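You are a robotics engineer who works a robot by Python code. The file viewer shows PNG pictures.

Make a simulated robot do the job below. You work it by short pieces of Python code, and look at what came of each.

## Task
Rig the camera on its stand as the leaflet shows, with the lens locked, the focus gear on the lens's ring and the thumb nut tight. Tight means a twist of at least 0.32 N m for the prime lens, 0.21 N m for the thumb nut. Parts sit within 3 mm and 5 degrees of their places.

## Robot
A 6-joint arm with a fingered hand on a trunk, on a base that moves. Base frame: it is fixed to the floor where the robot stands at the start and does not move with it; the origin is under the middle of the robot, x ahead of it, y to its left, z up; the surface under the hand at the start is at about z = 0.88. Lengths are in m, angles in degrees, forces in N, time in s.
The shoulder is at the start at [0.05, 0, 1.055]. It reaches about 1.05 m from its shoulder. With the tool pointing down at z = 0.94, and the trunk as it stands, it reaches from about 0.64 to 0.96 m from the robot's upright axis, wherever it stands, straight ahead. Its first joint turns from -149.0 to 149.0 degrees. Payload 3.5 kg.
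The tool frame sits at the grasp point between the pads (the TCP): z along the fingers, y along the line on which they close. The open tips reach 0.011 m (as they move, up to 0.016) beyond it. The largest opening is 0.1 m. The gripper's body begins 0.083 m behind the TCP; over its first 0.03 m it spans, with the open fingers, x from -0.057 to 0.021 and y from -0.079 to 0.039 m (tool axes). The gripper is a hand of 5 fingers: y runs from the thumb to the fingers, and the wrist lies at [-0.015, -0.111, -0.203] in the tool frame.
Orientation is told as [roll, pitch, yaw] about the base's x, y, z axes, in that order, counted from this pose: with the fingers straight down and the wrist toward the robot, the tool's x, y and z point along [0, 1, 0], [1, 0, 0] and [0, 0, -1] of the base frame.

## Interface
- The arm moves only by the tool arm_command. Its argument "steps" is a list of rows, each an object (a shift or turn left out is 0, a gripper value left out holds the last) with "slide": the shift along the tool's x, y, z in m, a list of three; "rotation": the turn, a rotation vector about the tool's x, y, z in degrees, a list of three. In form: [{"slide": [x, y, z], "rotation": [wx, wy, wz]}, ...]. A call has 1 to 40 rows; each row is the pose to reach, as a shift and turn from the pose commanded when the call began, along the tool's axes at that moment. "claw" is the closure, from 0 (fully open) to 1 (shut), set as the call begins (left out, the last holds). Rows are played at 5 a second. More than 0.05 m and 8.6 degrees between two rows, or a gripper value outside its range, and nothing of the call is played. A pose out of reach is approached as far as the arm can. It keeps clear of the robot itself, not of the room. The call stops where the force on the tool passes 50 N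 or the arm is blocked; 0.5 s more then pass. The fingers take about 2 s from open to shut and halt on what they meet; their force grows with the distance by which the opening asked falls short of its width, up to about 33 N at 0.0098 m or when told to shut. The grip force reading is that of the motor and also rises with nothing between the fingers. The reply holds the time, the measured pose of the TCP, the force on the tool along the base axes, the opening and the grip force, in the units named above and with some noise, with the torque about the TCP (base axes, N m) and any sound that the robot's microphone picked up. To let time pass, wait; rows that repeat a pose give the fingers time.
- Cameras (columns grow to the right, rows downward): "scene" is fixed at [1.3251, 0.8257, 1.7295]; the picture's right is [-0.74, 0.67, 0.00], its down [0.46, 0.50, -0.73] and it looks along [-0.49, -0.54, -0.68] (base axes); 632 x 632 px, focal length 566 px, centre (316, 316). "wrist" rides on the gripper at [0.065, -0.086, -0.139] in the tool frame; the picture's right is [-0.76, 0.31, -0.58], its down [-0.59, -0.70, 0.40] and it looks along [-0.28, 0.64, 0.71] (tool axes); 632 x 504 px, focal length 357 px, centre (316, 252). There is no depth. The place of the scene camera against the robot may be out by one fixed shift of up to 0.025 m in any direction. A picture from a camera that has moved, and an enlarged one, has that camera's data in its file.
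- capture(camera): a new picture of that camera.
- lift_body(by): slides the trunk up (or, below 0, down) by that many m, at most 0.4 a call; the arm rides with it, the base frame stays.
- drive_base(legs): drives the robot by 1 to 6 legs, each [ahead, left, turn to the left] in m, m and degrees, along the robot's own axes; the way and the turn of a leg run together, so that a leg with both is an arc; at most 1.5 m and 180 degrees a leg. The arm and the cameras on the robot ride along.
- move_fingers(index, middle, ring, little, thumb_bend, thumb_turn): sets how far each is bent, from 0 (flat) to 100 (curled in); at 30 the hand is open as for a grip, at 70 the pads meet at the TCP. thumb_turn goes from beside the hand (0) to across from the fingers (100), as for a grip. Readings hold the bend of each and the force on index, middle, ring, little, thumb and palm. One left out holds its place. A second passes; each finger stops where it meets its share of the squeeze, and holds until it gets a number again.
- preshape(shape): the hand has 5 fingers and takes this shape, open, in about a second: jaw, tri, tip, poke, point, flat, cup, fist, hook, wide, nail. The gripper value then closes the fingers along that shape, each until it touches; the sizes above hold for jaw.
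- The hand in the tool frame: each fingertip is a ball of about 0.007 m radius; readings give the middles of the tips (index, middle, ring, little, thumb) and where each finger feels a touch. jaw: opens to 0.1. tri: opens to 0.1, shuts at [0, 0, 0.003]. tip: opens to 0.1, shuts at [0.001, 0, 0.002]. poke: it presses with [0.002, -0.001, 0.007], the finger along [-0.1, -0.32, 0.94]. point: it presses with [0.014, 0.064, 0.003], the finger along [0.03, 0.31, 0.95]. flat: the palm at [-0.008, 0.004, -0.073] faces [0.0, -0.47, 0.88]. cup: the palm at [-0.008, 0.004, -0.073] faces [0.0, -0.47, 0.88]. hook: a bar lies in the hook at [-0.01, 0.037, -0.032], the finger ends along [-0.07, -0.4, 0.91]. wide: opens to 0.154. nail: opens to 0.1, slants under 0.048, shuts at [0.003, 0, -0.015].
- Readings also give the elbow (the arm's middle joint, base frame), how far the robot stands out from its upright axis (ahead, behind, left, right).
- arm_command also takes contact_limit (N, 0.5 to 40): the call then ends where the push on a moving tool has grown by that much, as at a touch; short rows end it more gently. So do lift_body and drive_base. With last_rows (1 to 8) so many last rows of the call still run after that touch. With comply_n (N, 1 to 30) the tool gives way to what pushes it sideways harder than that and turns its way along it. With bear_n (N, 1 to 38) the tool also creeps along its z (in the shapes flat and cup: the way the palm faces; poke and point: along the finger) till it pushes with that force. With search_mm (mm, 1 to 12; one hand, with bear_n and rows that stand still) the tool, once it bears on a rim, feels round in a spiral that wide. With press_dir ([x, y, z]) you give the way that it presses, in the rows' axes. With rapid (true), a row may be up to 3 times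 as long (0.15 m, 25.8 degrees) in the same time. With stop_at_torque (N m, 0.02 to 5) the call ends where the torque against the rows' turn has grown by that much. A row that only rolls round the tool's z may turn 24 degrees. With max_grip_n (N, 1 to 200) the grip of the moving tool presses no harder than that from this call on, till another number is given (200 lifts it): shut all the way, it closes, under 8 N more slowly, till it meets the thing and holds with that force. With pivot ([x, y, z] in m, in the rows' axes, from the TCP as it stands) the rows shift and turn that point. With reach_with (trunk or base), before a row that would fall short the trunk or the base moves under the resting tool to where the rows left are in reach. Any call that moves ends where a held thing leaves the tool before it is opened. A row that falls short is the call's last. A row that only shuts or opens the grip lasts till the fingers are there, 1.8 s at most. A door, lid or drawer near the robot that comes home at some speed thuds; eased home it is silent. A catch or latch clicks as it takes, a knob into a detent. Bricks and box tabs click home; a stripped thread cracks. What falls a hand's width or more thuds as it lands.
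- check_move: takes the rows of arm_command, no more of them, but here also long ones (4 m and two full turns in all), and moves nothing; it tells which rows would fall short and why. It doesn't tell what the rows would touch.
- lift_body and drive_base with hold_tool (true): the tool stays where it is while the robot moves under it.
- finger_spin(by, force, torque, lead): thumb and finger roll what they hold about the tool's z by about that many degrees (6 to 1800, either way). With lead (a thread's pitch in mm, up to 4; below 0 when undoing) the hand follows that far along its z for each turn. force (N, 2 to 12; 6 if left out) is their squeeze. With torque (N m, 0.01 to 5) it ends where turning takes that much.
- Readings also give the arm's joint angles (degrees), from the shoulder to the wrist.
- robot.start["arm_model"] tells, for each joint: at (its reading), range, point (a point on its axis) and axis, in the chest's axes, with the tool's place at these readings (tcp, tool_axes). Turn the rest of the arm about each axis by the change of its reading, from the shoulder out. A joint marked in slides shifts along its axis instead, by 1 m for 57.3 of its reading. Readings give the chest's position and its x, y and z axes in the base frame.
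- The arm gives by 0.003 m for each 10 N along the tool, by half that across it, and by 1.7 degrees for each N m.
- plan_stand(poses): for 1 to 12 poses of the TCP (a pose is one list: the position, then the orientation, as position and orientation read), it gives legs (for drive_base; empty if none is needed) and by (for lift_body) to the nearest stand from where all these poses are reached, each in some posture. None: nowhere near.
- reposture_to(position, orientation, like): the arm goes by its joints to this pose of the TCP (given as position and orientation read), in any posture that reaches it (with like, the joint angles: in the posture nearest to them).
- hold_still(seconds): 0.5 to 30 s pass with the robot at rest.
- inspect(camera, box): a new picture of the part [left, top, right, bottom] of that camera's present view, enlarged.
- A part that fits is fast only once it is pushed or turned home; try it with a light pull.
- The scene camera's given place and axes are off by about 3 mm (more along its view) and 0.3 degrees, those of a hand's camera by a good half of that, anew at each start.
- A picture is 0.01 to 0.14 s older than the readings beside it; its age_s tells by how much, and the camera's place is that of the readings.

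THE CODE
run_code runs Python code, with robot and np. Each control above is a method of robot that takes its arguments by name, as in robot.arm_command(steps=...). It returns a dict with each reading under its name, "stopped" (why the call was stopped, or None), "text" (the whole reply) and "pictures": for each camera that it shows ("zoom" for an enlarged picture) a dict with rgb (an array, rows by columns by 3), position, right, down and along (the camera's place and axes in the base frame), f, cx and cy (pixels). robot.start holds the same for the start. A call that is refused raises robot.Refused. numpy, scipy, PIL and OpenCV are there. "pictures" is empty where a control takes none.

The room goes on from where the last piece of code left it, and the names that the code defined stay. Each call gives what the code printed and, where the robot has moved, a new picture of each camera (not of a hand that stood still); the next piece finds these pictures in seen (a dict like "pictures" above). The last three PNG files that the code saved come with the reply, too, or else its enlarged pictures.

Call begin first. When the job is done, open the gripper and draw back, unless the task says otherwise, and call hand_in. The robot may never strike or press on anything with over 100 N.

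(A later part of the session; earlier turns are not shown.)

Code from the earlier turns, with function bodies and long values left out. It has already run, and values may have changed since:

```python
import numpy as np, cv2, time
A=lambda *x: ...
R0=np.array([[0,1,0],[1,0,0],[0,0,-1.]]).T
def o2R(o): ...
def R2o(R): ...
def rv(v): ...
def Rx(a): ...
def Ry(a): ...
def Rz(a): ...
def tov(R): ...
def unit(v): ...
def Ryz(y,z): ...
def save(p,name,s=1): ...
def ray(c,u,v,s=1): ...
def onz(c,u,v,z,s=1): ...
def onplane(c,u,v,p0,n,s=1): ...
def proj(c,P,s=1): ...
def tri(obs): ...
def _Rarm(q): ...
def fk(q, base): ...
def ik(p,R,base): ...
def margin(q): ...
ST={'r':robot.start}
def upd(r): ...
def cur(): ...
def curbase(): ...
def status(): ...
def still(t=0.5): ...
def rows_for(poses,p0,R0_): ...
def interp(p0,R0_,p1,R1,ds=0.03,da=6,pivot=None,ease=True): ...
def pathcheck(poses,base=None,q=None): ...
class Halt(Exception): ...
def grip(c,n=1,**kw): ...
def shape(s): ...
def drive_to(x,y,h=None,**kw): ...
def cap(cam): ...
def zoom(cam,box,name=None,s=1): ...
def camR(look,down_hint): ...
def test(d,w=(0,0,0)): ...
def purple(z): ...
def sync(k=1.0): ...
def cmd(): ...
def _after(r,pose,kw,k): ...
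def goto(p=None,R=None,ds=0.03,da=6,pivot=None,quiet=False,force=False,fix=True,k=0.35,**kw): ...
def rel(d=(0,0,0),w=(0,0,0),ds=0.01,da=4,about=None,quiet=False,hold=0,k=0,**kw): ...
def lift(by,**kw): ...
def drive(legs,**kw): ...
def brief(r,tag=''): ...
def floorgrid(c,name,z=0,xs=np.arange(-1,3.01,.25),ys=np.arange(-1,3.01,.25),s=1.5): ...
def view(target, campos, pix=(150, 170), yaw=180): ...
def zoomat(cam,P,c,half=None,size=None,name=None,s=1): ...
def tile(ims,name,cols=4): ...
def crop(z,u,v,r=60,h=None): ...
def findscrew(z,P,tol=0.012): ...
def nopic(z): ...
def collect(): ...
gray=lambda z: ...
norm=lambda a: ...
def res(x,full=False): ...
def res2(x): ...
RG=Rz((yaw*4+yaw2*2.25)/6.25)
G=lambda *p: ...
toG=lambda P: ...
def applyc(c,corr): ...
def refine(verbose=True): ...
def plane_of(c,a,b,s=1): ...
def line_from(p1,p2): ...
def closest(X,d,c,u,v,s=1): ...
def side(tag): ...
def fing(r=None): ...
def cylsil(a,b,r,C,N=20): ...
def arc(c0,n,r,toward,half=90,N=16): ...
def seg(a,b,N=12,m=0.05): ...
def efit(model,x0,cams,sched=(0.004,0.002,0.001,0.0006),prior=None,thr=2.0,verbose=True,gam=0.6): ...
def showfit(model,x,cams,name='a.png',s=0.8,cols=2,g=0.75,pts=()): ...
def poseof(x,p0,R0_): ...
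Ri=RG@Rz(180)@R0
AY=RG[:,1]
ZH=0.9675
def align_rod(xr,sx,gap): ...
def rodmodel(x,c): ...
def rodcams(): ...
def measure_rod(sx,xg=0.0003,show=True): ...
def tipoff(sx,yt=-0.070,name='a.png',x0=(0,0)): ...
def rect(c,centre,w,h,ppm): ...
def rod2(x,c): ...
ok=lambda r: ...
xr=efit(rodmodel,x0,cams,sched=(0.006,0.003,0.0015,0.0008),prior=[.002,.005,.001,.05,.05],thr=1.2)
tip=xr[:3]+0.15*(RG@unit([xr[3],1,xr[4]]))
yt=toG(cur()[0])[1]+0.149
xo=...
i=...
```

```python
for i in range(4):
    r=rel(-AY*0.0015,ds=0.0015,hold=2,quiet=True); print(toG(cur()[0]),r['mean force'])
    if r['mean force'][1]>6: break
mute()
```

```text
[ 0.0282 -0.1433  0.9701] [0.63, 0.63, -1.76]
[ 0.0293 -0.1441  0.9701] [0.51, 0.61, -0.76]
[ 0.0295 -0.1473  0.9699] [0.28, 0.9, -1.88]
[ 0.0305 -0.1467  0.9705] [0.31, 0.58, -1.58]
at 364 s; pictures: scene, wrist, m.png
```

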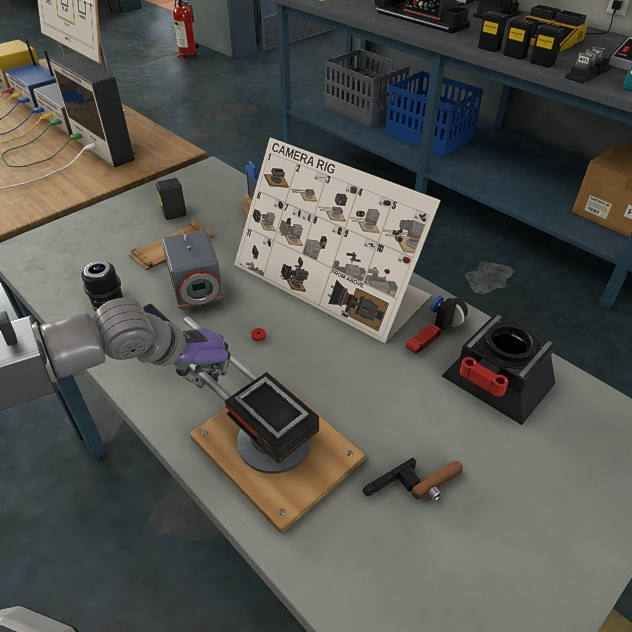

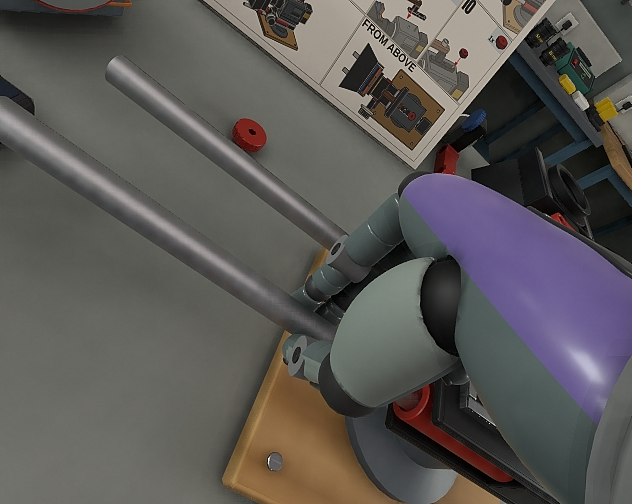

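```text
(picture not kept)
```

```python
r=rel(AY*0.012,ds=0.0015,contact_limit=4); print(toG(cur()[0]))
grip(0.70,max_grip_n=200); rel((0,0,0.04),ds=0.01,quiet=True); goto(G(0.03,-0.16,1.12),Ri,quiet=True); still()
def rodsm(x,c):
    L=[]; C=c['position']
    for k,sx in enumerate((-1,1)):
        a=G(sx*0.03,-0.07,ZH); e=G(sx*0.03,-0.29,ZH)+RG@x[3*k:3*k+3]; u=unit(e-a)
        L+=cylsil(a+0.06*u,e-0.002*u,0.0075,C,24)+[arc(e-0.0003*u,u,0.0073,C-a,70,10)]
    return L
def measure_rods():
    co=refine(); cams=[applyc(look('wrist',G(0,-0.235,ZH),0.2),co),look('scene',G(0,-0.22,ZH),0.22)]
    x=efit(rodsm,np.zeros(6),cams,sched=(0.003,0.0015,0.0008),prior=[.002,.003,.002]*2,thr=1.2); print(x*1000); showfit(rodsm,x,cams); return x
xe=measure_rods()
```

```text
rel t=365.9 p=[1.0354, 0.226, 0.9695] o=[0.5, -0.2, -178.4] F=[-0.2, -2.7, -1.9] T=[-0.07, 0.0, -0.11] w=0.0071 g=28.0 touch: [[0.0046, 0.0064, 0.0004], [-0.01, 0.0061, 0.0029], -, -, [-0.0034, -0.0082, 0.0017]] | stopped in row 7: the force on the tool changed by as much as was asked; the commanded pose now lies on the row's line, as far along as the tool got
[ 0.0285 -0.1422  0.9695]
grip t=367.6 p=[1.0368, 0.2276, 0.971] o=[0.6, 0.0, -178.4] F=[-0.33, -0.76, -0.42] T=[0.05, 0.03, 0.01] w=0.0322 g=0.1 
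  ff [0.1, 0.0, 0.0, 0.0, 0.0, 0.1]
refine n 1 [-0.27  0.83  0.32] [0.09 0.02 0.02] res 0.6
efit: 223/232 pts, inliers 166, median 0.19 mm
[-0.6023 -0.4362 -1.2741 -1.4869 -0.9845 -1.6743]
at 372 s; pictures: scene, wrist, a.png
```

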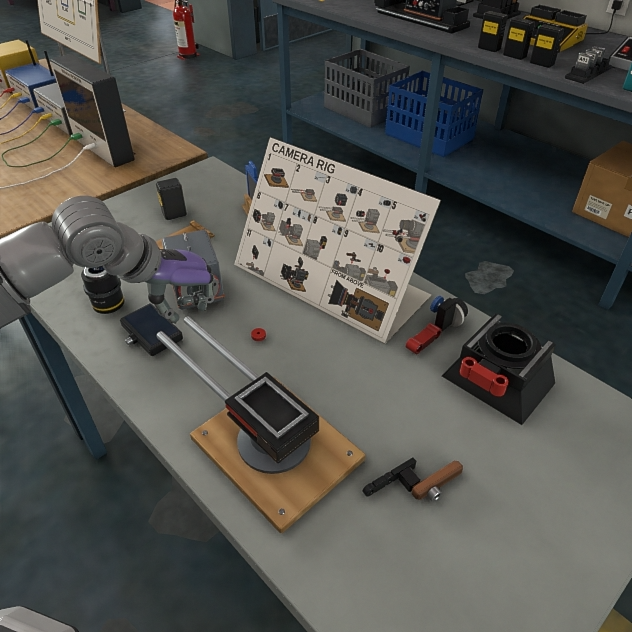

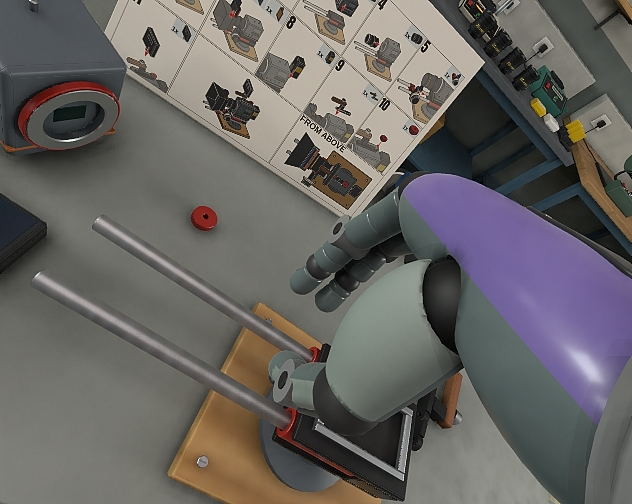

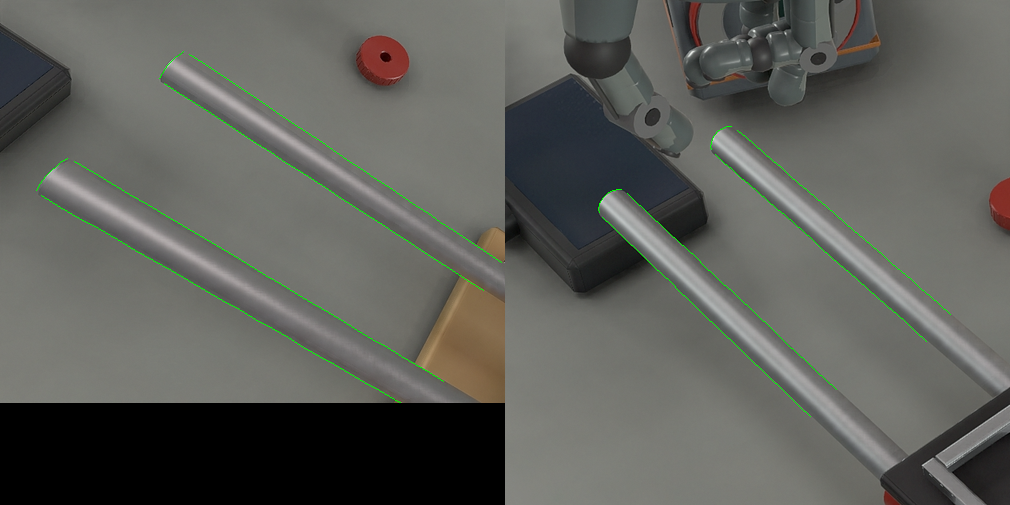

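```python
shape('jaw'); goto(A(1.03,0.12,1.17),Ri,quiet=True)
drive_to(1.62,0.10)
p,R=view(A(0.872,-0.075,0.96),[1.02,0.0,1.24],(170,200),200); print(p,R2o(R),pathcheck(interp(*cmd(),p,R))[:2]); goto(p,R); still()
za=look('wrist',A(0.872,-0.075,0.95),0.24,'a.png',1.5); zb=look('scene',A(0.875,-0.065,0.94),0.2,'b.png',1.5)
```

```text
drive t=376.3 p=[0.9162, 0.0944, 1.1699] o=[0.2, 0.0, -178.5] F=[0.0, 0.4, 0.1] T=[0.02, -0.01, 0.0] w=0.0997 g=0.1 
  base [  1.6225   0.0997 179.       1.2024]
[0.924  0.0417 1.1009] [  -2.1209    4.3025 -160.9989] (np.float64(20.68328910409167), np.float64(3.909229872552129))
goto t=377.9 p=[0.9249, 0.0406, 1.1015] o=[-2.3, 4.2, -160.8] F=[-0.7, -0.1, -0.4] T=[-0.01, 0.02, -0.01] w=0.0997 g=0.1
at 378 s; pictures: scene, wrist, a.png, b.png
```

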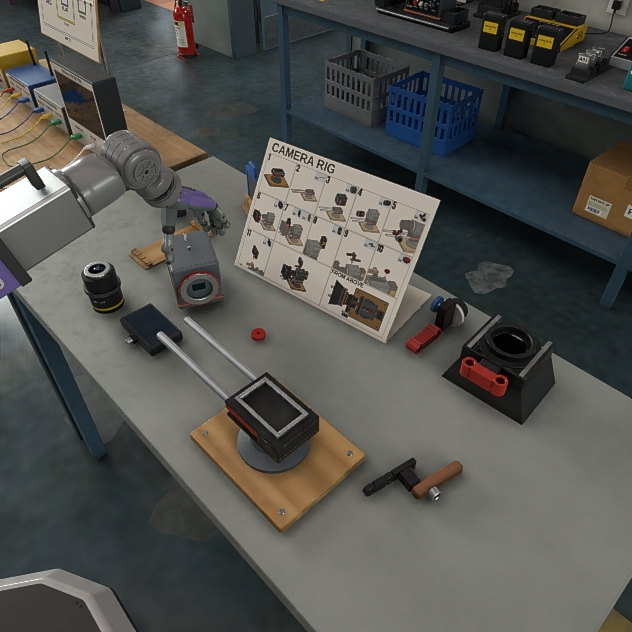

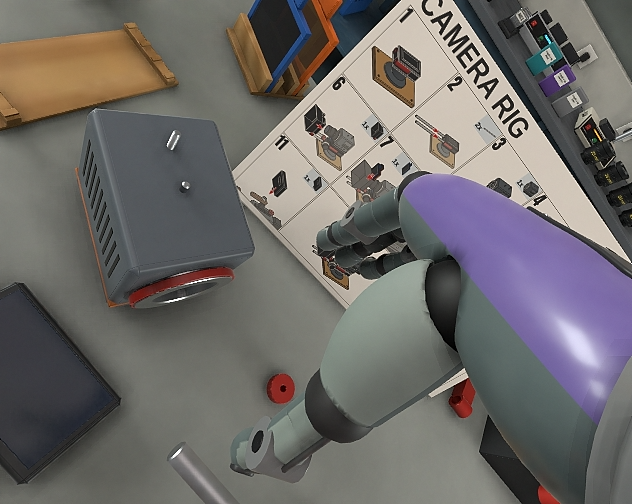

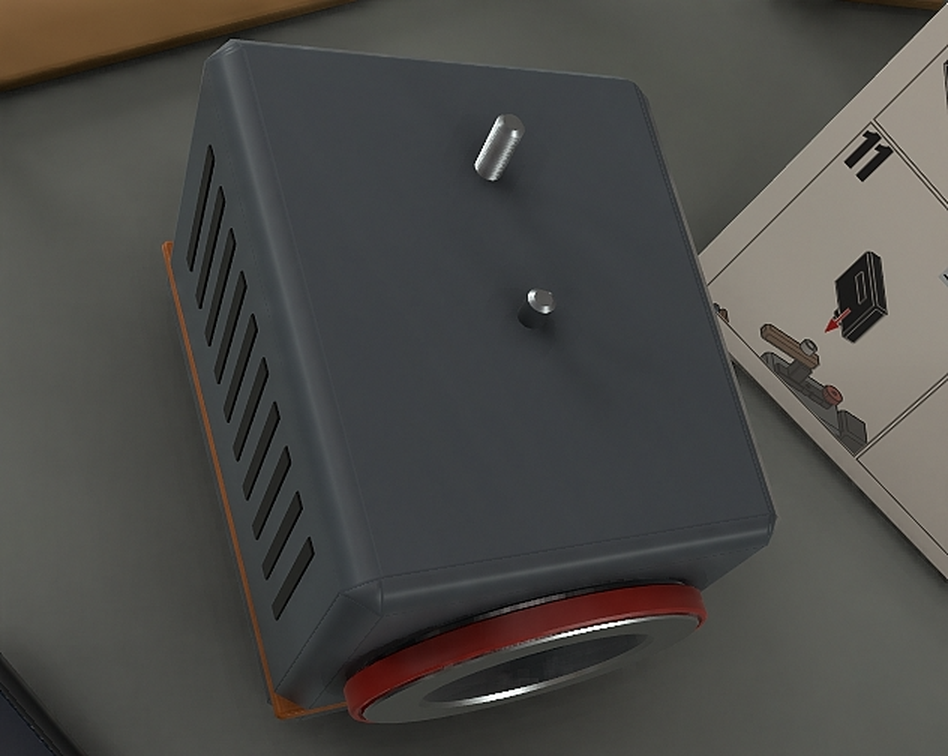

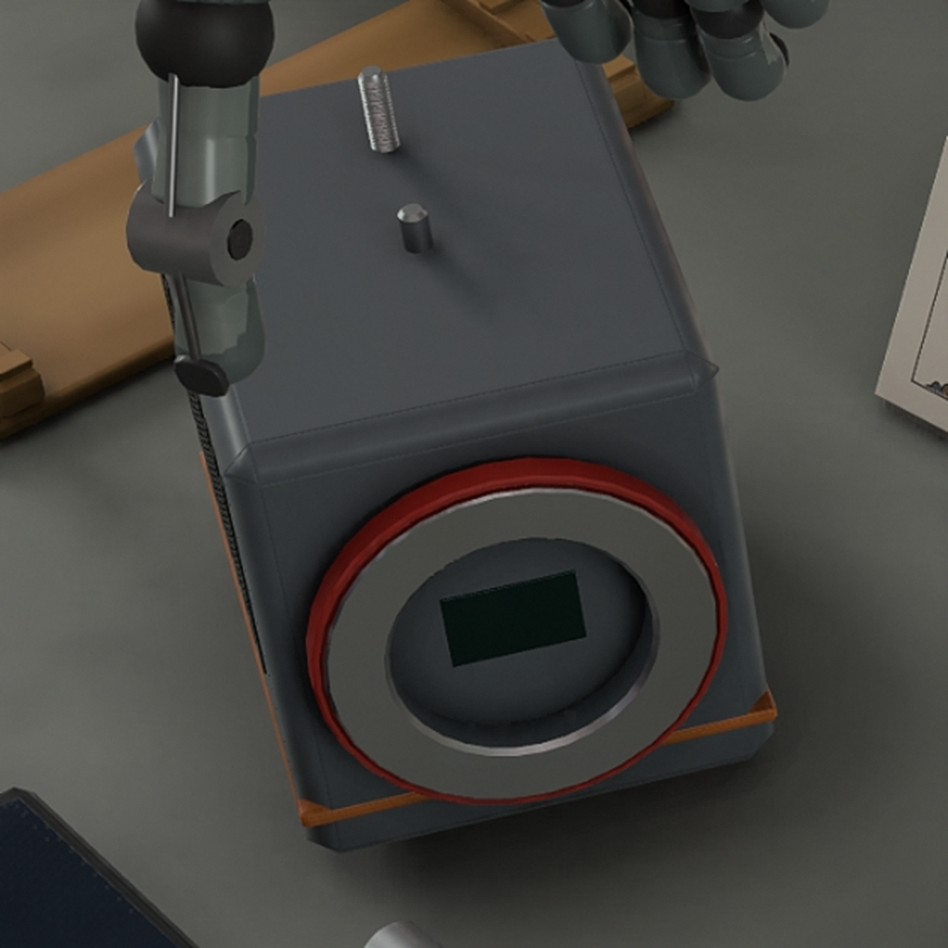

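```python
T_=lambda a,b: tri([(za,*a,1.5),(zb,*b,1.5)])
pin=T_((540,298),(412,210)); stud=T_((510,125),(372,74)); print(pin,stud)
c1=T_((381,579),(247,446)); c2=T_((774,514),(687,350)); c3=T_((634,81),(570,39)); print(c1,c2,c3); ob=T_((277,714),(304,816)); print('orange',ob)
dirs=[unit((pin[0]-stud[0])*A(1,1,0)),unit((c2[0]-c3[0])*A(1,1,0)),np.cross([0,0,1],unit((c1[0]-c2[0])*A(1,1,0)))]
print([np.degrees(np.arctan2(d[1],d[0])) for d in dirs])
ang=np.degrees(np.arctan2(dirs[2][1],dirs[2][0])); RB=Rz(ang+90); OB=pin[0]*A(1,1,0)+RB@A(0,0.005,0)
for P in (pin,stud,c1,c2,c3,ob): print(RB.T@(P[0]-OB))
def ringm(x,c): 
    return [circle(OB+RB@A(x[0],x[1],x[2]),RB[:,1],r) for r in (x[3],x[4])]
g=RB.T@(onplane(zb,524,645,OB+RB@A(0,-0.075,0),RB[:,1],1.5)-OB); print(g)
xg=efit(ringm,[g[0],-0.075,g[2],0.0375,0.026],[za,zb],sched=(0.003,0.002,0.001,0.0006),prior=[.003]*5); print(xg); showfit(ringm,xg,[za,zb])
```

```text
(array([ 0.8751, -0.0706,  1.005 ]), [0.62, 0.62]) (array([ 0.8614, -0.1041,  1.0149]), [0.58, 0.58])
(array([ 0.9363, -0.0366,  0.9968]), [0.02, 0.02]) (array([ 0.8546, -0.0033,  0.997 ]), [0.26, 0.26]) (array([ 0.8088, -0.114 ,  0.9946]), [0.28, 0.28])
orange (array([ 0.9437, -0.0342,  0.9038]), [0.68, 0.68])
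[np.float64(67.78550206231279), np.float64(67.51237181593261), np.float64(67.83962271373333)]
[ 0.    -0.005  1.005]
[0.     0.0313 1.0149]
[-0.0438 -0.0596  0.9968]
[ 0.0444 -0.0596  0.997 ]
[0.0451 0.0602 0.9946]
[-0.0498 -0.0646  0.9038]
[ 0.0008 -0.075   0.9445]
efit: 191/196 pts, inliers 107, median 0.20 mm
[ 0.0004 -0.0749  0.9443  0.0399  0.0267]
at 378 s; pictures: a.png
```

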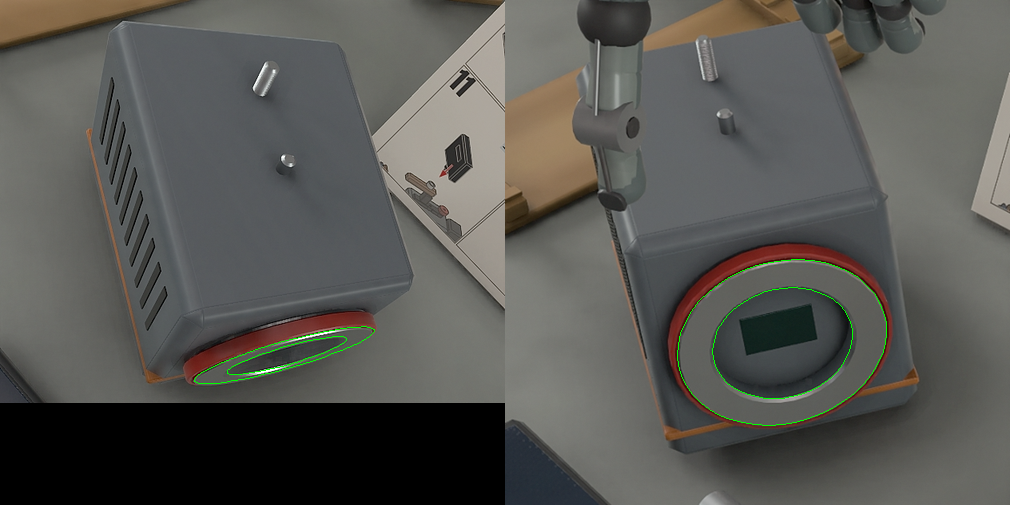

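```python
Rg=RB@Rz(180)@R0; pg=OB+A(0,0,0.9755); print(pg,R2o(Rg))
for b in [(1.48,0.36),(1.48,0.40),(1.50,0.33),(1.47,0.44),(1.48,0.30)]:
    base=A(*b,180,1.2)
    print(b,[ (min(ik(pg+A(0,0,dz),Rg,base),key=lambda q:abs(q[4])).round(0)) for dz in (0,0.08,0.15)])
```

```text
[ 0.8733 -0.0752  0.9755] [  0.       0.     -22.1604]
(1.48, 0.36) [array([ -31.,   88.,    0.,   17.,   31., -110., -121.]), array([ -31.,   94.,    0.,   17.,   32., -115., -118.]), array([ -31.,   99.,    0.,   18.,   34., -119., -115.])]
(1.48, 0.4) [array([ -34.,   88.,    0.,   18.,   32., -108., -119.]), array([ -34.,   94.,    0.,   19.,   33., -113., -116.]), array([ -34.,   99.,    0.,   19.,   34., -117., -113.])]
(1.5, 0.33) [array([ -29.,   88.,    0.,   17.,   30., -111., -124.]), array([ -29.,   94.,    0.,   17.,   31., -116., -121.]), array([ -29.,   99.,    0.,   18.,   33., -120., -117.])]
(1.47, 0.44) [array([ -37.,   88.,    0.,   19.,   33., -107., -117.]), array([ -37.,   94.,    0.,   19.,   34., -112., -113.]), array([ -37.,   99.,    0.,   20.,   35., -116., -110.])]
(1.48, 0.3) [array([ -28.,   88.,    0.,   16.,   30., -111., -125.]), array([ -28.,   94.,    0.,   16.,   31., -117., -122.]), array([ -28.,  100.,    0.,   16.,   32., -121., -118.])]
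at 378 s; pictures: none, as the robot has not moved
```

```python
goto(A(0.98,-0.02,1.12),Rz(200)@R0,quiet=True); lift(0.008); drive_to(1.48,0.38)
shape('wide'); grip(0.17)
goto(A(0.88,0.0,1.10),Rz(250)@R0,quiet=True)
goto(pg+A(0,0,0.075),Rz(315)@R0,quiet=True); goto(pg+A(0,0,0.045),Rg); status(); still()
c=cap('wrist'); p,R=cur(); tips=[p+R@A(t) for t in ST['r']['fingertips']]; print([ (RB.T@(t-OB)).round(4) for t in tips])
zb=look('scene',pg+A(0,0,0.05),0.35,'b.png',1.2)
```

```text
lift t=380.6 p=[0.9805, -0.02, 1.1281] o=[-0.2, -0.1, -159.9] F=[-0.4, 0.6, 0.3] T=[-0.01, 0.03, -0.01] w=0.0997 g=0.0 
drive t=383.0 p=[0.8351, 0.2583, 1.1287] o=[-0.1, 0.0, -159.8] F=[-0.2, -0.2, 0.8] T=[-0.01, 0.01, 0.0] w=0.0997 g=0.0 
  base [  1.4783   0.3739 179.1      1.2111]
grip t=385.2 p=[0.8353, 0.2579, 1.1287] o=[-0.1, 0.0, -159.8] F=[-0.09, 0.06, -0.03] T=[0.02, 0.0, 0.01] w=0.1297 g=0.1 
  ff [0.1, 0.0, 0.0, 0.0, 0.0, 0.0]
goto t=391.3 p=[0.8764, -0.04, 1.0732] o=[0.2, -0.2, -74.5] F=[0.2, 0.2, 1.0] T=[-0.03, 0.02, -0.01] w=0.1259 g=0.2 out of reach, approached as far as the arm can: row 2 (row 2: the arm would meet the robot's body; short by 0.007 m and 6.0 degrees)
q [-28.4, 95.6, 0.0, 11.3, 36.3, -87.2, -76.9] base [  1.4784   0.3736 179.2      1.2105] ff [0.1, 0.0, 0.0, 0.1, 0.0, 0.0] bend [22.0, 22.0, 21.0, 13.0, 0.0, 100.0] wide
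[array([-0.038 ,  0.018 ,  1.0828]), array([-0.0253,  0.0288,  1.0785]), array([-0.0118,  0.0386,  1.0821]), array([0.0048, 0.0453, 1.1035]), array([ 0.0541, -0.0898,  1.0762])]
at 392 s; pictures: scene, wrist, b.png
```

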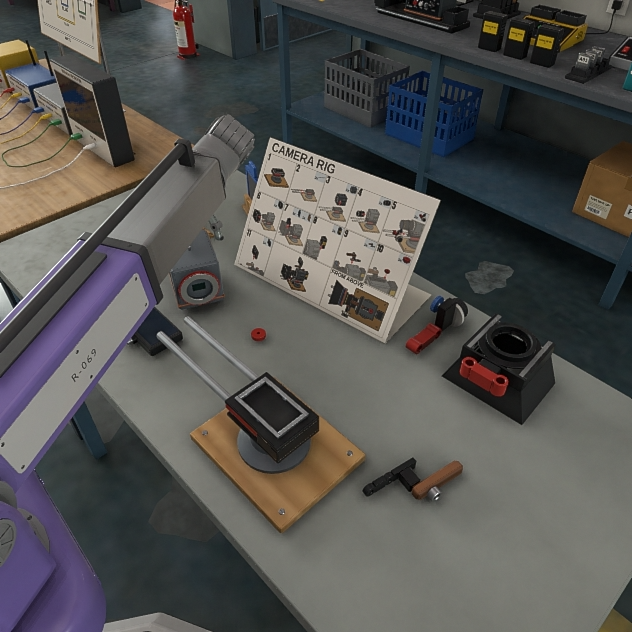

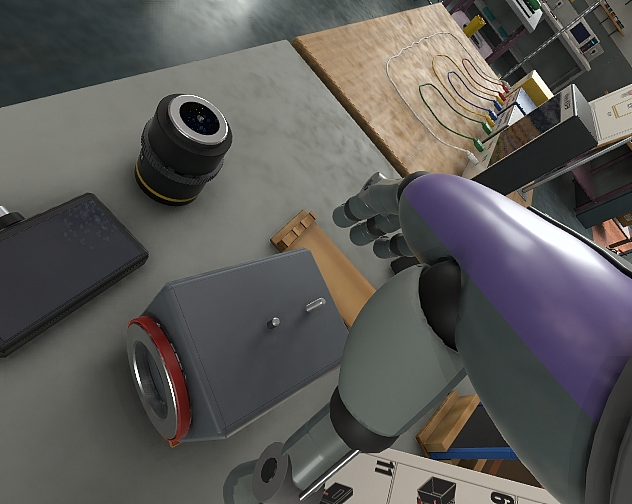

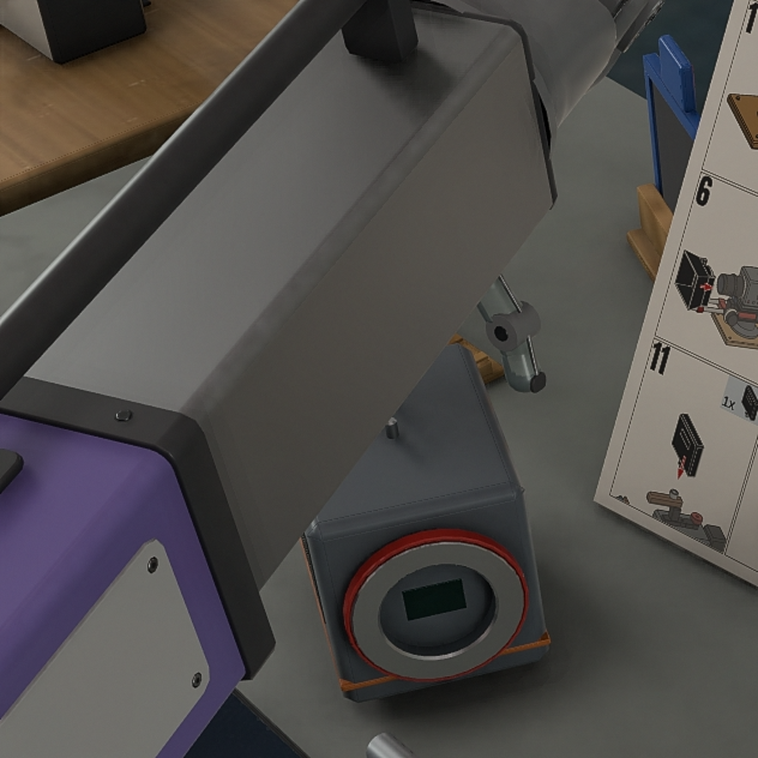

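```python
lib=r'''
def canmove(p,R,ds=0.03,da=6,pivot=None):
    p0,Rc=cmd(); poses=interp(p0,Rc,A(p),R,ds,da,pivot,ease=False)
    if len(poses)>40: poses=[poses[int(i)] for i in np.linspace(0,len(poses)-1,40)]
    r=robot.check_move(steps=rows_for(poses,p0,Rc)); return r.get('would fall short')
_goto=goto
def goto(p=None,R=None,**kw):
    p0,Rc=cmd(); p=p0 if p is None else A(p); R=Rc if R is None else R
    if not kw.get('force'):
        s=canmove(p,R,pivot=kw.get('pivot'))
        if s and 'row' in str(s): raise Halt('check_move: '+str(s)[:400])
    return _goto(p,R,**kw)
'''
open('lib6.py','w').write(lib); exec(lib)
print(robot.check_move(steps=[{'slide':[0,0,-0.01]}])['text'])
goto(A(0.90,0.05,1.11),Rz(215)@R0,quiet=True)
drive_to(1.56,0.0)
Rg=RB@R0
goto(pg+A(0,0,0.12),Rg,quiet=True); goto(pg+A(0,0,0.05),Rg); status(); still()
p,R=cur(); tips=[p+R@A(t) for t in ST['r']['fingertips']]; print([ (RB.T@(t-OB)).round(4) for t in tips])
```

```text
would fall short: row 1 (row 1: the arm would meet the robot's body; short by 0.01 m and 0.0 degrees; no clear posture reaches the last pose from here; it does with the base 0.1 m ahead and 0.0 to the left; it does with the tool turned by [-14.0, -4.0, 0.0] degrees about the base axes; with reach_with the robot looks for a place from which the rows are in reach)
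fingertips at the last pose, as now bent (base frame): [[0.901, -0.107, 1.092], [0.885, -0.112, 1.088], [0.87, -0.117, 1.091], [0.852, -0.116, 1.113], [0.858, 0.027, 1.086]]
drive t=397.6 p=[0.9836, -0.3235, 1.11] o=[-0.1, 0.0, -145.0] F=[-0.6, 0.2, 0.0] T=[0.03, 0.02, -0.02] w=0.1259 g=0.0 
  base [  1.56     0.0039 179.4      1.2107]
goto t=402.2 p=[0.8735, -0.0758, 1.0247] o=[0.2, -0.1, 157.9] F=[0.5, 0.3, 0.7] T=[-0.01, -0.02, 0.02] w=0.1259 g=0.0 
q [-12.1, 91.9, 0.0, 3.4, -22.1, -61.5, 39.0] base [  1.5599   0.0041 179.4      1.2107] ff [0.1, 0.1, 0.0, 0.0, 0.0, 0.0] bend [22.0, 22.0, 21.0, 13.0, 0.0, 100.0] wide
[array([0.0702, 0.0069, 1.0344]), array([ 0.071 , -0.0097,  1.0302]), array([ 0.0705, -0.0264,  1.0337]), array([ 0.0656, -0.0436,  1.0552]), array([-0.0715, -0.    ,  1.0281])]
at 403 s; pictures: scene, wrist
```

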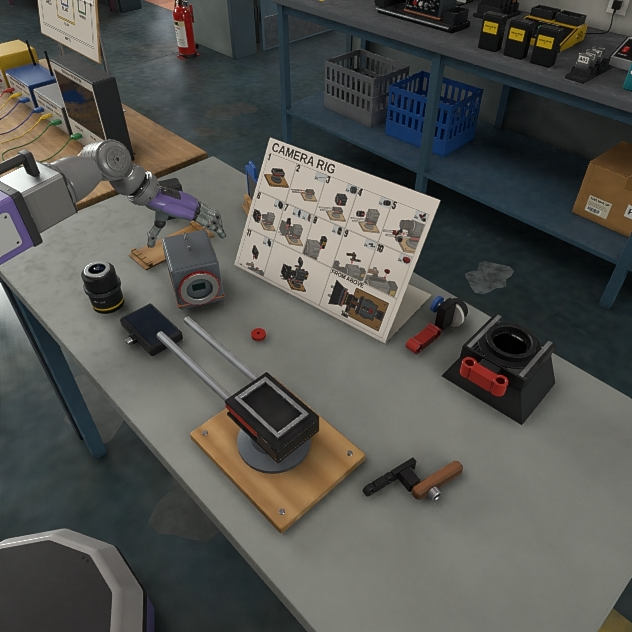

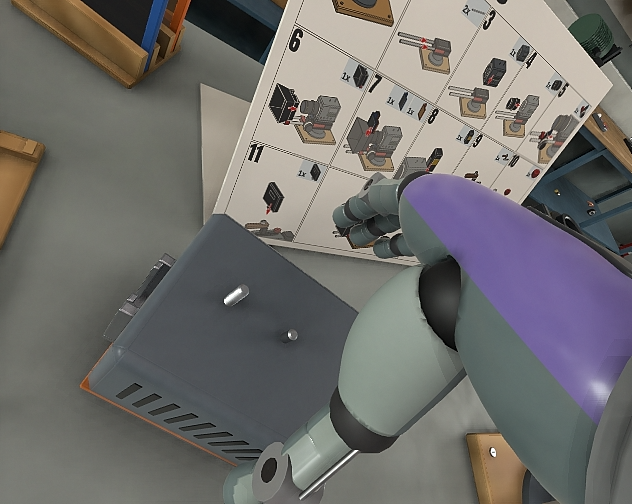

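```python
r=goto(pg,Rg,ds=0.01,contact_limit=4)
r=grip(1.0,n=6,max_grip_n=15); fing()
r=grip(1.0,n=4,max_grip_n=200); fing()
```

```text
goto t=405.2 p=[0.8729, -0.0755, 0.9754] o=[0.2, -0.1, 157.9] F=[-0.1, 0.1, 0.0] T=[0.04, 0.01, 0.0] w=0.1259 g=0.1 
grip t=408.2 p=[0.8726, -0.0752, 0.9759] o=[0.1, 0.1, 158.1] F=[-1.54, 0.82, 1.28] T=[-0.01, -0.05, 0.16] w=0.1002 g=14.3 touch: [[0.0072, 0.0507, -0.0224], [-0.0107, 0.0504, -0.0147], [-0.0279, 0.0506, -0.0215], [-0.0437, 0.051, -0.0225], [-0.0004, -0.0492, 0.0029]]
  ff [4.7, 4.7, 2.8, 3.4, 12.3, 0.1]
  tips [[5.3, 60.3, -3.9], [-10.7, 57.3, 3.1], [-26.3, 62.3, -3.1], [-43.4, 56.2, -22.9], [0.5, -54.0, 3.1]]
grip t=409.2 p=[0.873, -0.0766, 0.9771] o=[0.3, 0.4, 158.1] F=[-2.29, 1.26, 2.73] T=[-0.12, -0.2, 0.14] w=0.1031 g=33.6 touch: [[0.0062, 0.0512, -0.0215], [-0.011, 0.0506, -0.0147], [-0.027, 0.0512, -0.0221], [-0.0439, 0.0508, -0.0223], [0.0001, -0.048, 0.0038]]
  ff [20.3, 14.6, 4.6, 2.6, 39.6, 0.0]
  tips [[6.0, 59.9, -3.4], [-11.0, 55.7, 3.4], [-26.9, 63.2, -2.9], [-43.4, 56.2, -22.9], [0.4, -52.8, 4.3]]
at 409 s; pictures: scene, wrist
```

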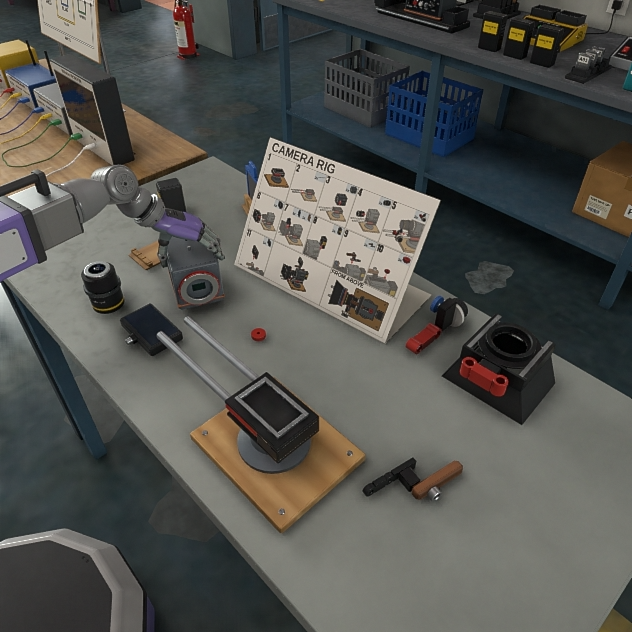

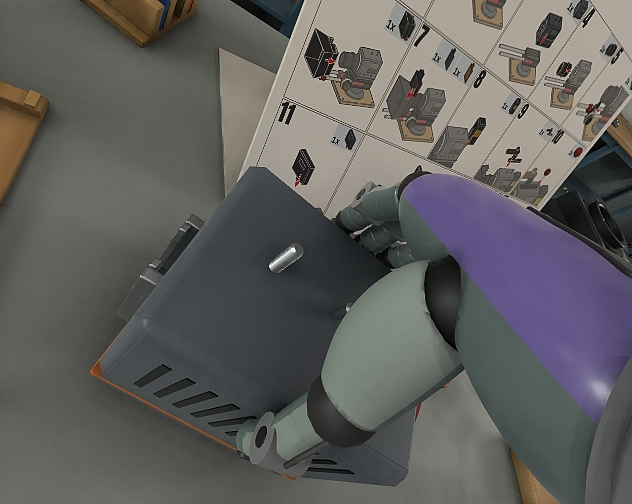

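```python
c0=cap('wrist'); rel((0,0,0.012),ds=0.003); r=still(1.5); brief(r); print(r['finger forces']); c1=cap('wrist')
def bodym(x,c,p0,R0_,parts):
    p,R=poseof(x,p0,R0_); B=lambda *q:p+R@A(*q); C=c['position']; L=[]
    Cl=R.T@(C-p)
    if 'ring' in parts and Cl[1]<-0.08: L+=[circle(B(0,-0.075,-0.0522),R[:,1],r) for r in (0.0399,0.0267)]
    if 'stud' in parts: L+=cylsil(B(0,0.032,0.001),B(0,0.032,0.016),0.003,C,6)
    if 'pin' in parts: L+=cylsil(B(0,-0.005,0.001),B(0,-0.005,0.007),0.003,C,4)
    if 'band' in parts:
        for s in(-1,1):
            if Cl[0]*s>0.052: L+=[seg(B(s*0.0505,-0.064,z),B(s*0.0505,0.064,z),16) for z in(-0.0915,-0.0945)]
            if Cl[1]*s>0.067: L+=[seg(B(-0.049,s*0.0655,z),B(0.049,s*0.0655,z),12) for z in(-0.0915,-0.0945)]
    if 'top' in parts:
        for s in(-1,1):
            if Cl[0]*s<0.044: L+=[seg(B(s*0.044,-0.059,0),B(s*0.044,0.059,0),16) if (Cl[2]<abs(Cl[0]-s*0.044)) else seg(B(s*0.05,-0.059,-0.006),B(s*0.05,0.059,-0.006),16)]
            if Cl[1]*s<0.059: L+=[seg(B(-0.044,s*0.059,0),B(0.044,s*0.059,0),12) if (Cl[2]<abs(Cl[1]-s*0.059)) else seg(B(-0.044,s*0.065,-0.006),B(0.044,s*0.065,-0.006),12)]
    return L
PB=OB+A(0,0,0.9965)
m0=lambda x,c: bodym(x,c,PB,RB,('ring','stud','pin','band','top'))
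showfit(m0,np.zeros(6),[za,zb if False else look('scene',PB-A(0,0,0.04),0.2)],'a.png')
tile([c0['rgb'],c1['rgb']],'b.png',2)
```

```text
rel t=410.4 p=[0.8742, -0.0761, 0.9877] o=[0.0, 0.1, 157.9] F=[0.2, 0.2, -13.0] T=[-0.03, -0.03, 0.01] w=0.1035 g=32.7 touch: [[0.0065, 0.0519, -0.0206], [-0.0118, 0.0516, 0.0031], [-0.0282, 0.0511, -0.0211], [-0.0445, 0.0512, -0.0204], [0.0017, -0.0485, 0.0032]]
 t=411.9 p=[0.8731, -0.0768, 0.9871] o=[0.0, 0.1, 157.9] F=[0.16, -0.03, -14.06] T=[0.0, -0.04, 0.01] w=0.1034 g=33.0 touch: [[0.0068, 0.0519, -0.0204], [-0.0109, 0.0516, -0.0139], [-0.0279, 0.0501, -0.0208], [-0.0427, 0.0506, -0.0207], [-0.0007, -0.0477, 0.004]]
[19.0, 15.6, 4.8, 3.2, 41.6, 0.0]
at 412 s; pictures: scene, wrist, a.png, b.png
```

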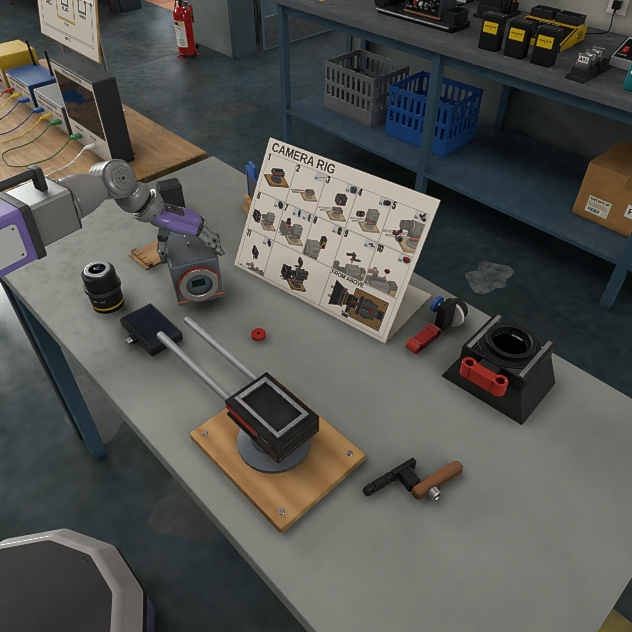

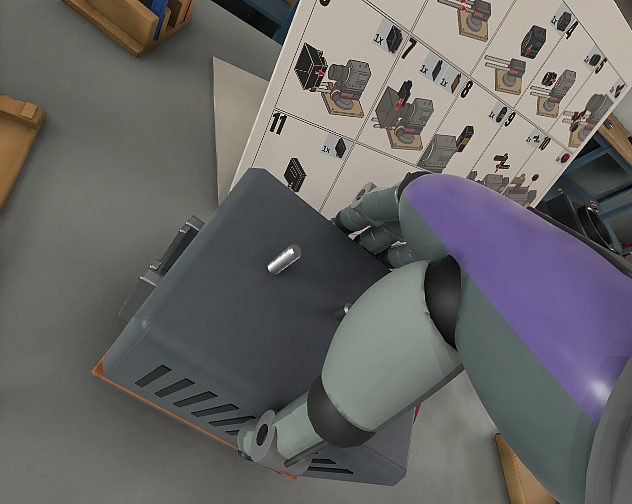

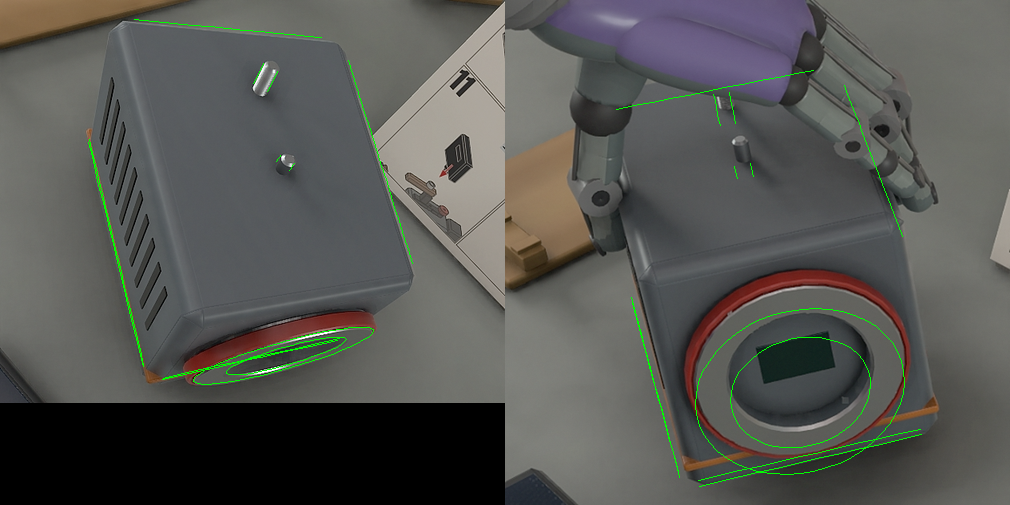

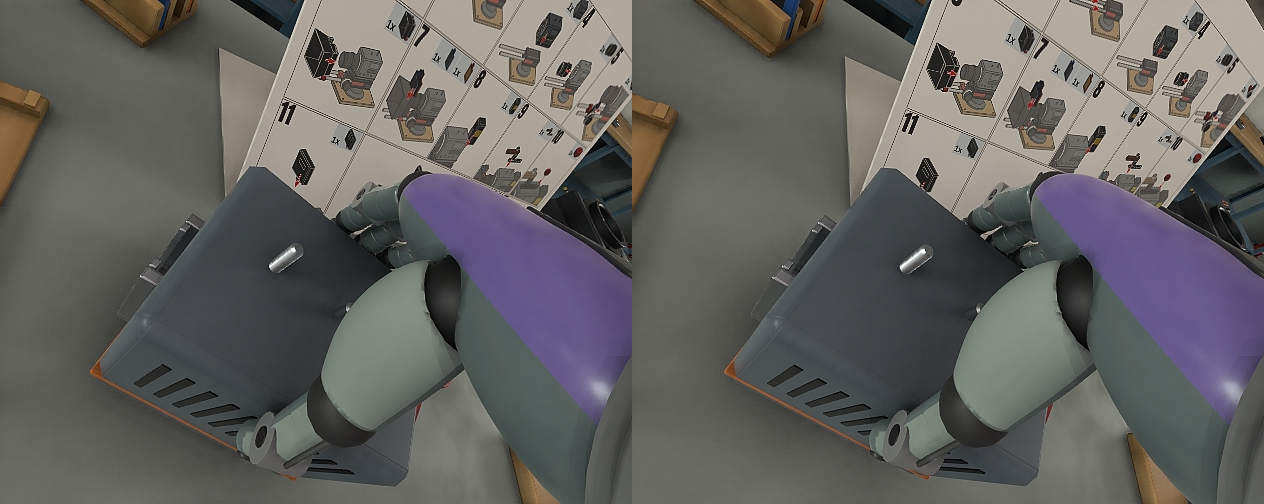

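```python
Rg2=Rz(-90)@Rg; pg2=A(0.848,-0.062,0.9755)
print(canmove(pg2+A(0,0,0.03),Rg2))
goto(pg+A(0,0,0.035),Rg,ds=0.01,quiet=True,k=0,fix=False)
goto(pg2+A(0,0,0.03),Rg2,da=5,k=0,fix=False); c2=cap('wrist')
r=rel((0,0,-0.02),ds=0.005)
r=rel((0,0,-0.02),ds=0.002,contact_limit=12); brief(still())
```

```text
None
goto t=417.9 p=[0.8473, -0.0629, 1.0064] o=[0.1, 0.0, 67.8] F=[0.5, -0.2, -13.6] T=[-0.03, 0.02, 0.01] w=0.1031 g=32.9 touch: [[0.0074, 0.0504, -0.0198], [-0.0107, 0.051, -0.0144], [-0.028, 0.0514, -0.0202], [-0.0433, 0.0506, -0.0201], [0.0008, -0.0487, 0.0024]]
rel t=419.3 p=[0.8489, -0.0626, 0.9847] o=[0.0, 0.0, 67.9] F=[-0.2, 0.1, -13.6] T=[-0.01, 0.0, -0.03] w=0.1029 g=32.9 touch: [[0.0071, 0.0512, -0.0196], [-0.011, 0.0513, -0.0137], [-0.0279, 0.0511, -0.0202], [-0.0441, 0.0503, -0.0198], [-0.0001, -0.0488, 0.0036]]
rel t=421.2 p=[0.8488, -0.0636, 0.9803] o=[0.0, -0.1, 67.9] F=[-0.3, 1.9, -11.3] T=[0.03, 0.09, 0.01] w=0.1011 g=33.4 touch: [[0.0089, 0.0494, -0.0196], [-0.0094, 0.0482, 0.0034], [-0.0282, 0.0507, -0.019], [-0.0429, 0.0502, -0.0206], [-0.0029, -0.0506, 0.0037]] | stopped in row 7: the force on the tool changed by as much as was asked; the commanded pose now lies on the row's line, as far along as the tool got
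 t=421.7 p=[0.8485, -0.0637, 0.9784] o=[0.0, 0.1, 68.0] F=[-0.05, 0.35, -10.92] T=[-0.1, 0.01, 0.03] w=0.1038 g=33.3 touch: [[0.0072, 0.0503, -0.0191], [-0.0109, 0.0513, -0.0138], [-0.0278, 0.05, -0.0186], [-0.0433, 0.0503, -0.0188], [-0.0009, -0.0493, 0.0034]]
at 422 s; pictures: scene, wrist
```

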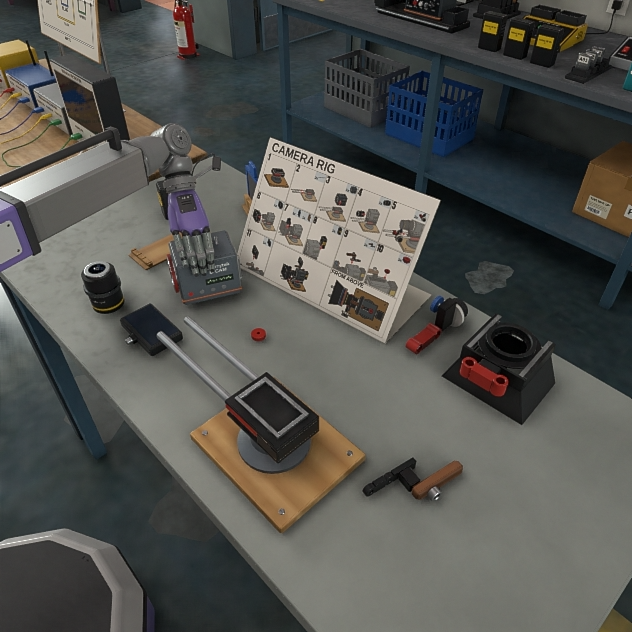

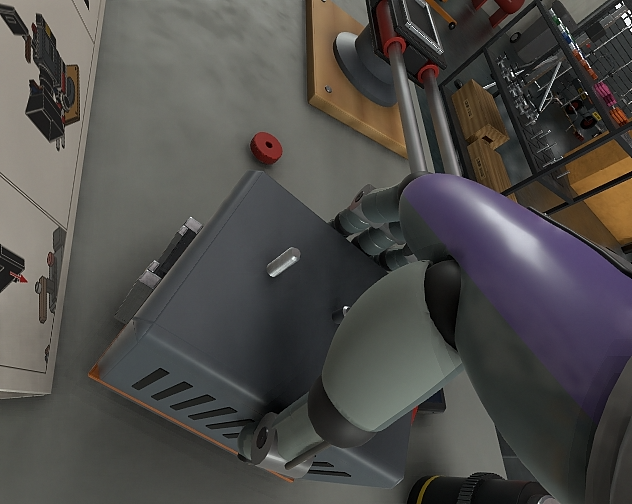

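```python
for i in range(5):
    r=rel((0,0,-0.0012),hold=2,quiet=True); print(r['position'],r['mean force'])
    if r['mean force'][2]>-1.5: break
grip(0.17,n=3); rel((0,0,0.06),ds=0.01,quiet=True)
goto(A(0.87,-0.06,1.10),Rz(110)@R0,quiet=True); goto(A(0.90,-0.02,1.10),Rz(200)@R0,quiet=True)
drive_to(1.52,0.20)
RB2=Rz(-90)@RB; Rg3=RB2@Rz(180)@R0; print(R2o(Rg3))
goto(A(0.848,-0.062,1.09),Rg3); still()
PB2=A(0.848,-0.063,0.9965); m1=lambda x,c: bodym(np.r_[x[0],x[1],0,0,0,x[2]],c,PB2,RB2,('ring','stud','pin','band','top'))
cams=[look('wrist',PB2-A(0,0,0.04),0.24),look('scene',PB2-A(0,0,0.04),0.22)]
xb=efit(m1,np.zeros(3),cams,sched=(0.004,0.002,0.001),prior=[.003,.003,.03]); print(xb); showfit(m1,xb,cams)
```

```text
[0.8487, -0.0634, 0.9783] [0.48, -0.61, -8.52]
[0.8488, -0.0632, 0.9782] [-0.2, -0.49, -3.28]
[0.8488, -0.0632, 0.9781] [0.64, 0.7, -0.61]
grip t=426.6 p=[0.8486, -0.0635, 0.9789] o=[0.0, 0.3, 68.0] F=[0.01, 0.71, -2.16] T=[0.01, 0.02, 0.02] w=0.1282 g=0.0 
  ff [0.0, 0.0, 0.1, 0.0, 0.0, 0.0]
drive t=437.2 p=[0.8607, 0.1755, 1.0995] o=[0.2, 0.2, -160.2] F=[0.1, -0.6, 0.7] T=[0.03, 0.02, 0.0] w=0.1281 g=0.1 
  base [  1.5252   0.1993 179.5      1.2089]
[   0.        0.     -112.1604]
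goto t=440.5 p=[0.847, -0.0614, 1.089] o=[0.0, 0.2, -112.0] F=[0.3, -0.1, 0.2] T=[-0.02, -0.01, 0.0] w=0.1281 g=0.1 
efit: 270/282 pts, inliers 184, median 0.16 mm
[ 0.001   0.0022 -0.014 ]
at 441 s; pictures: scene, wrist, a.png
```

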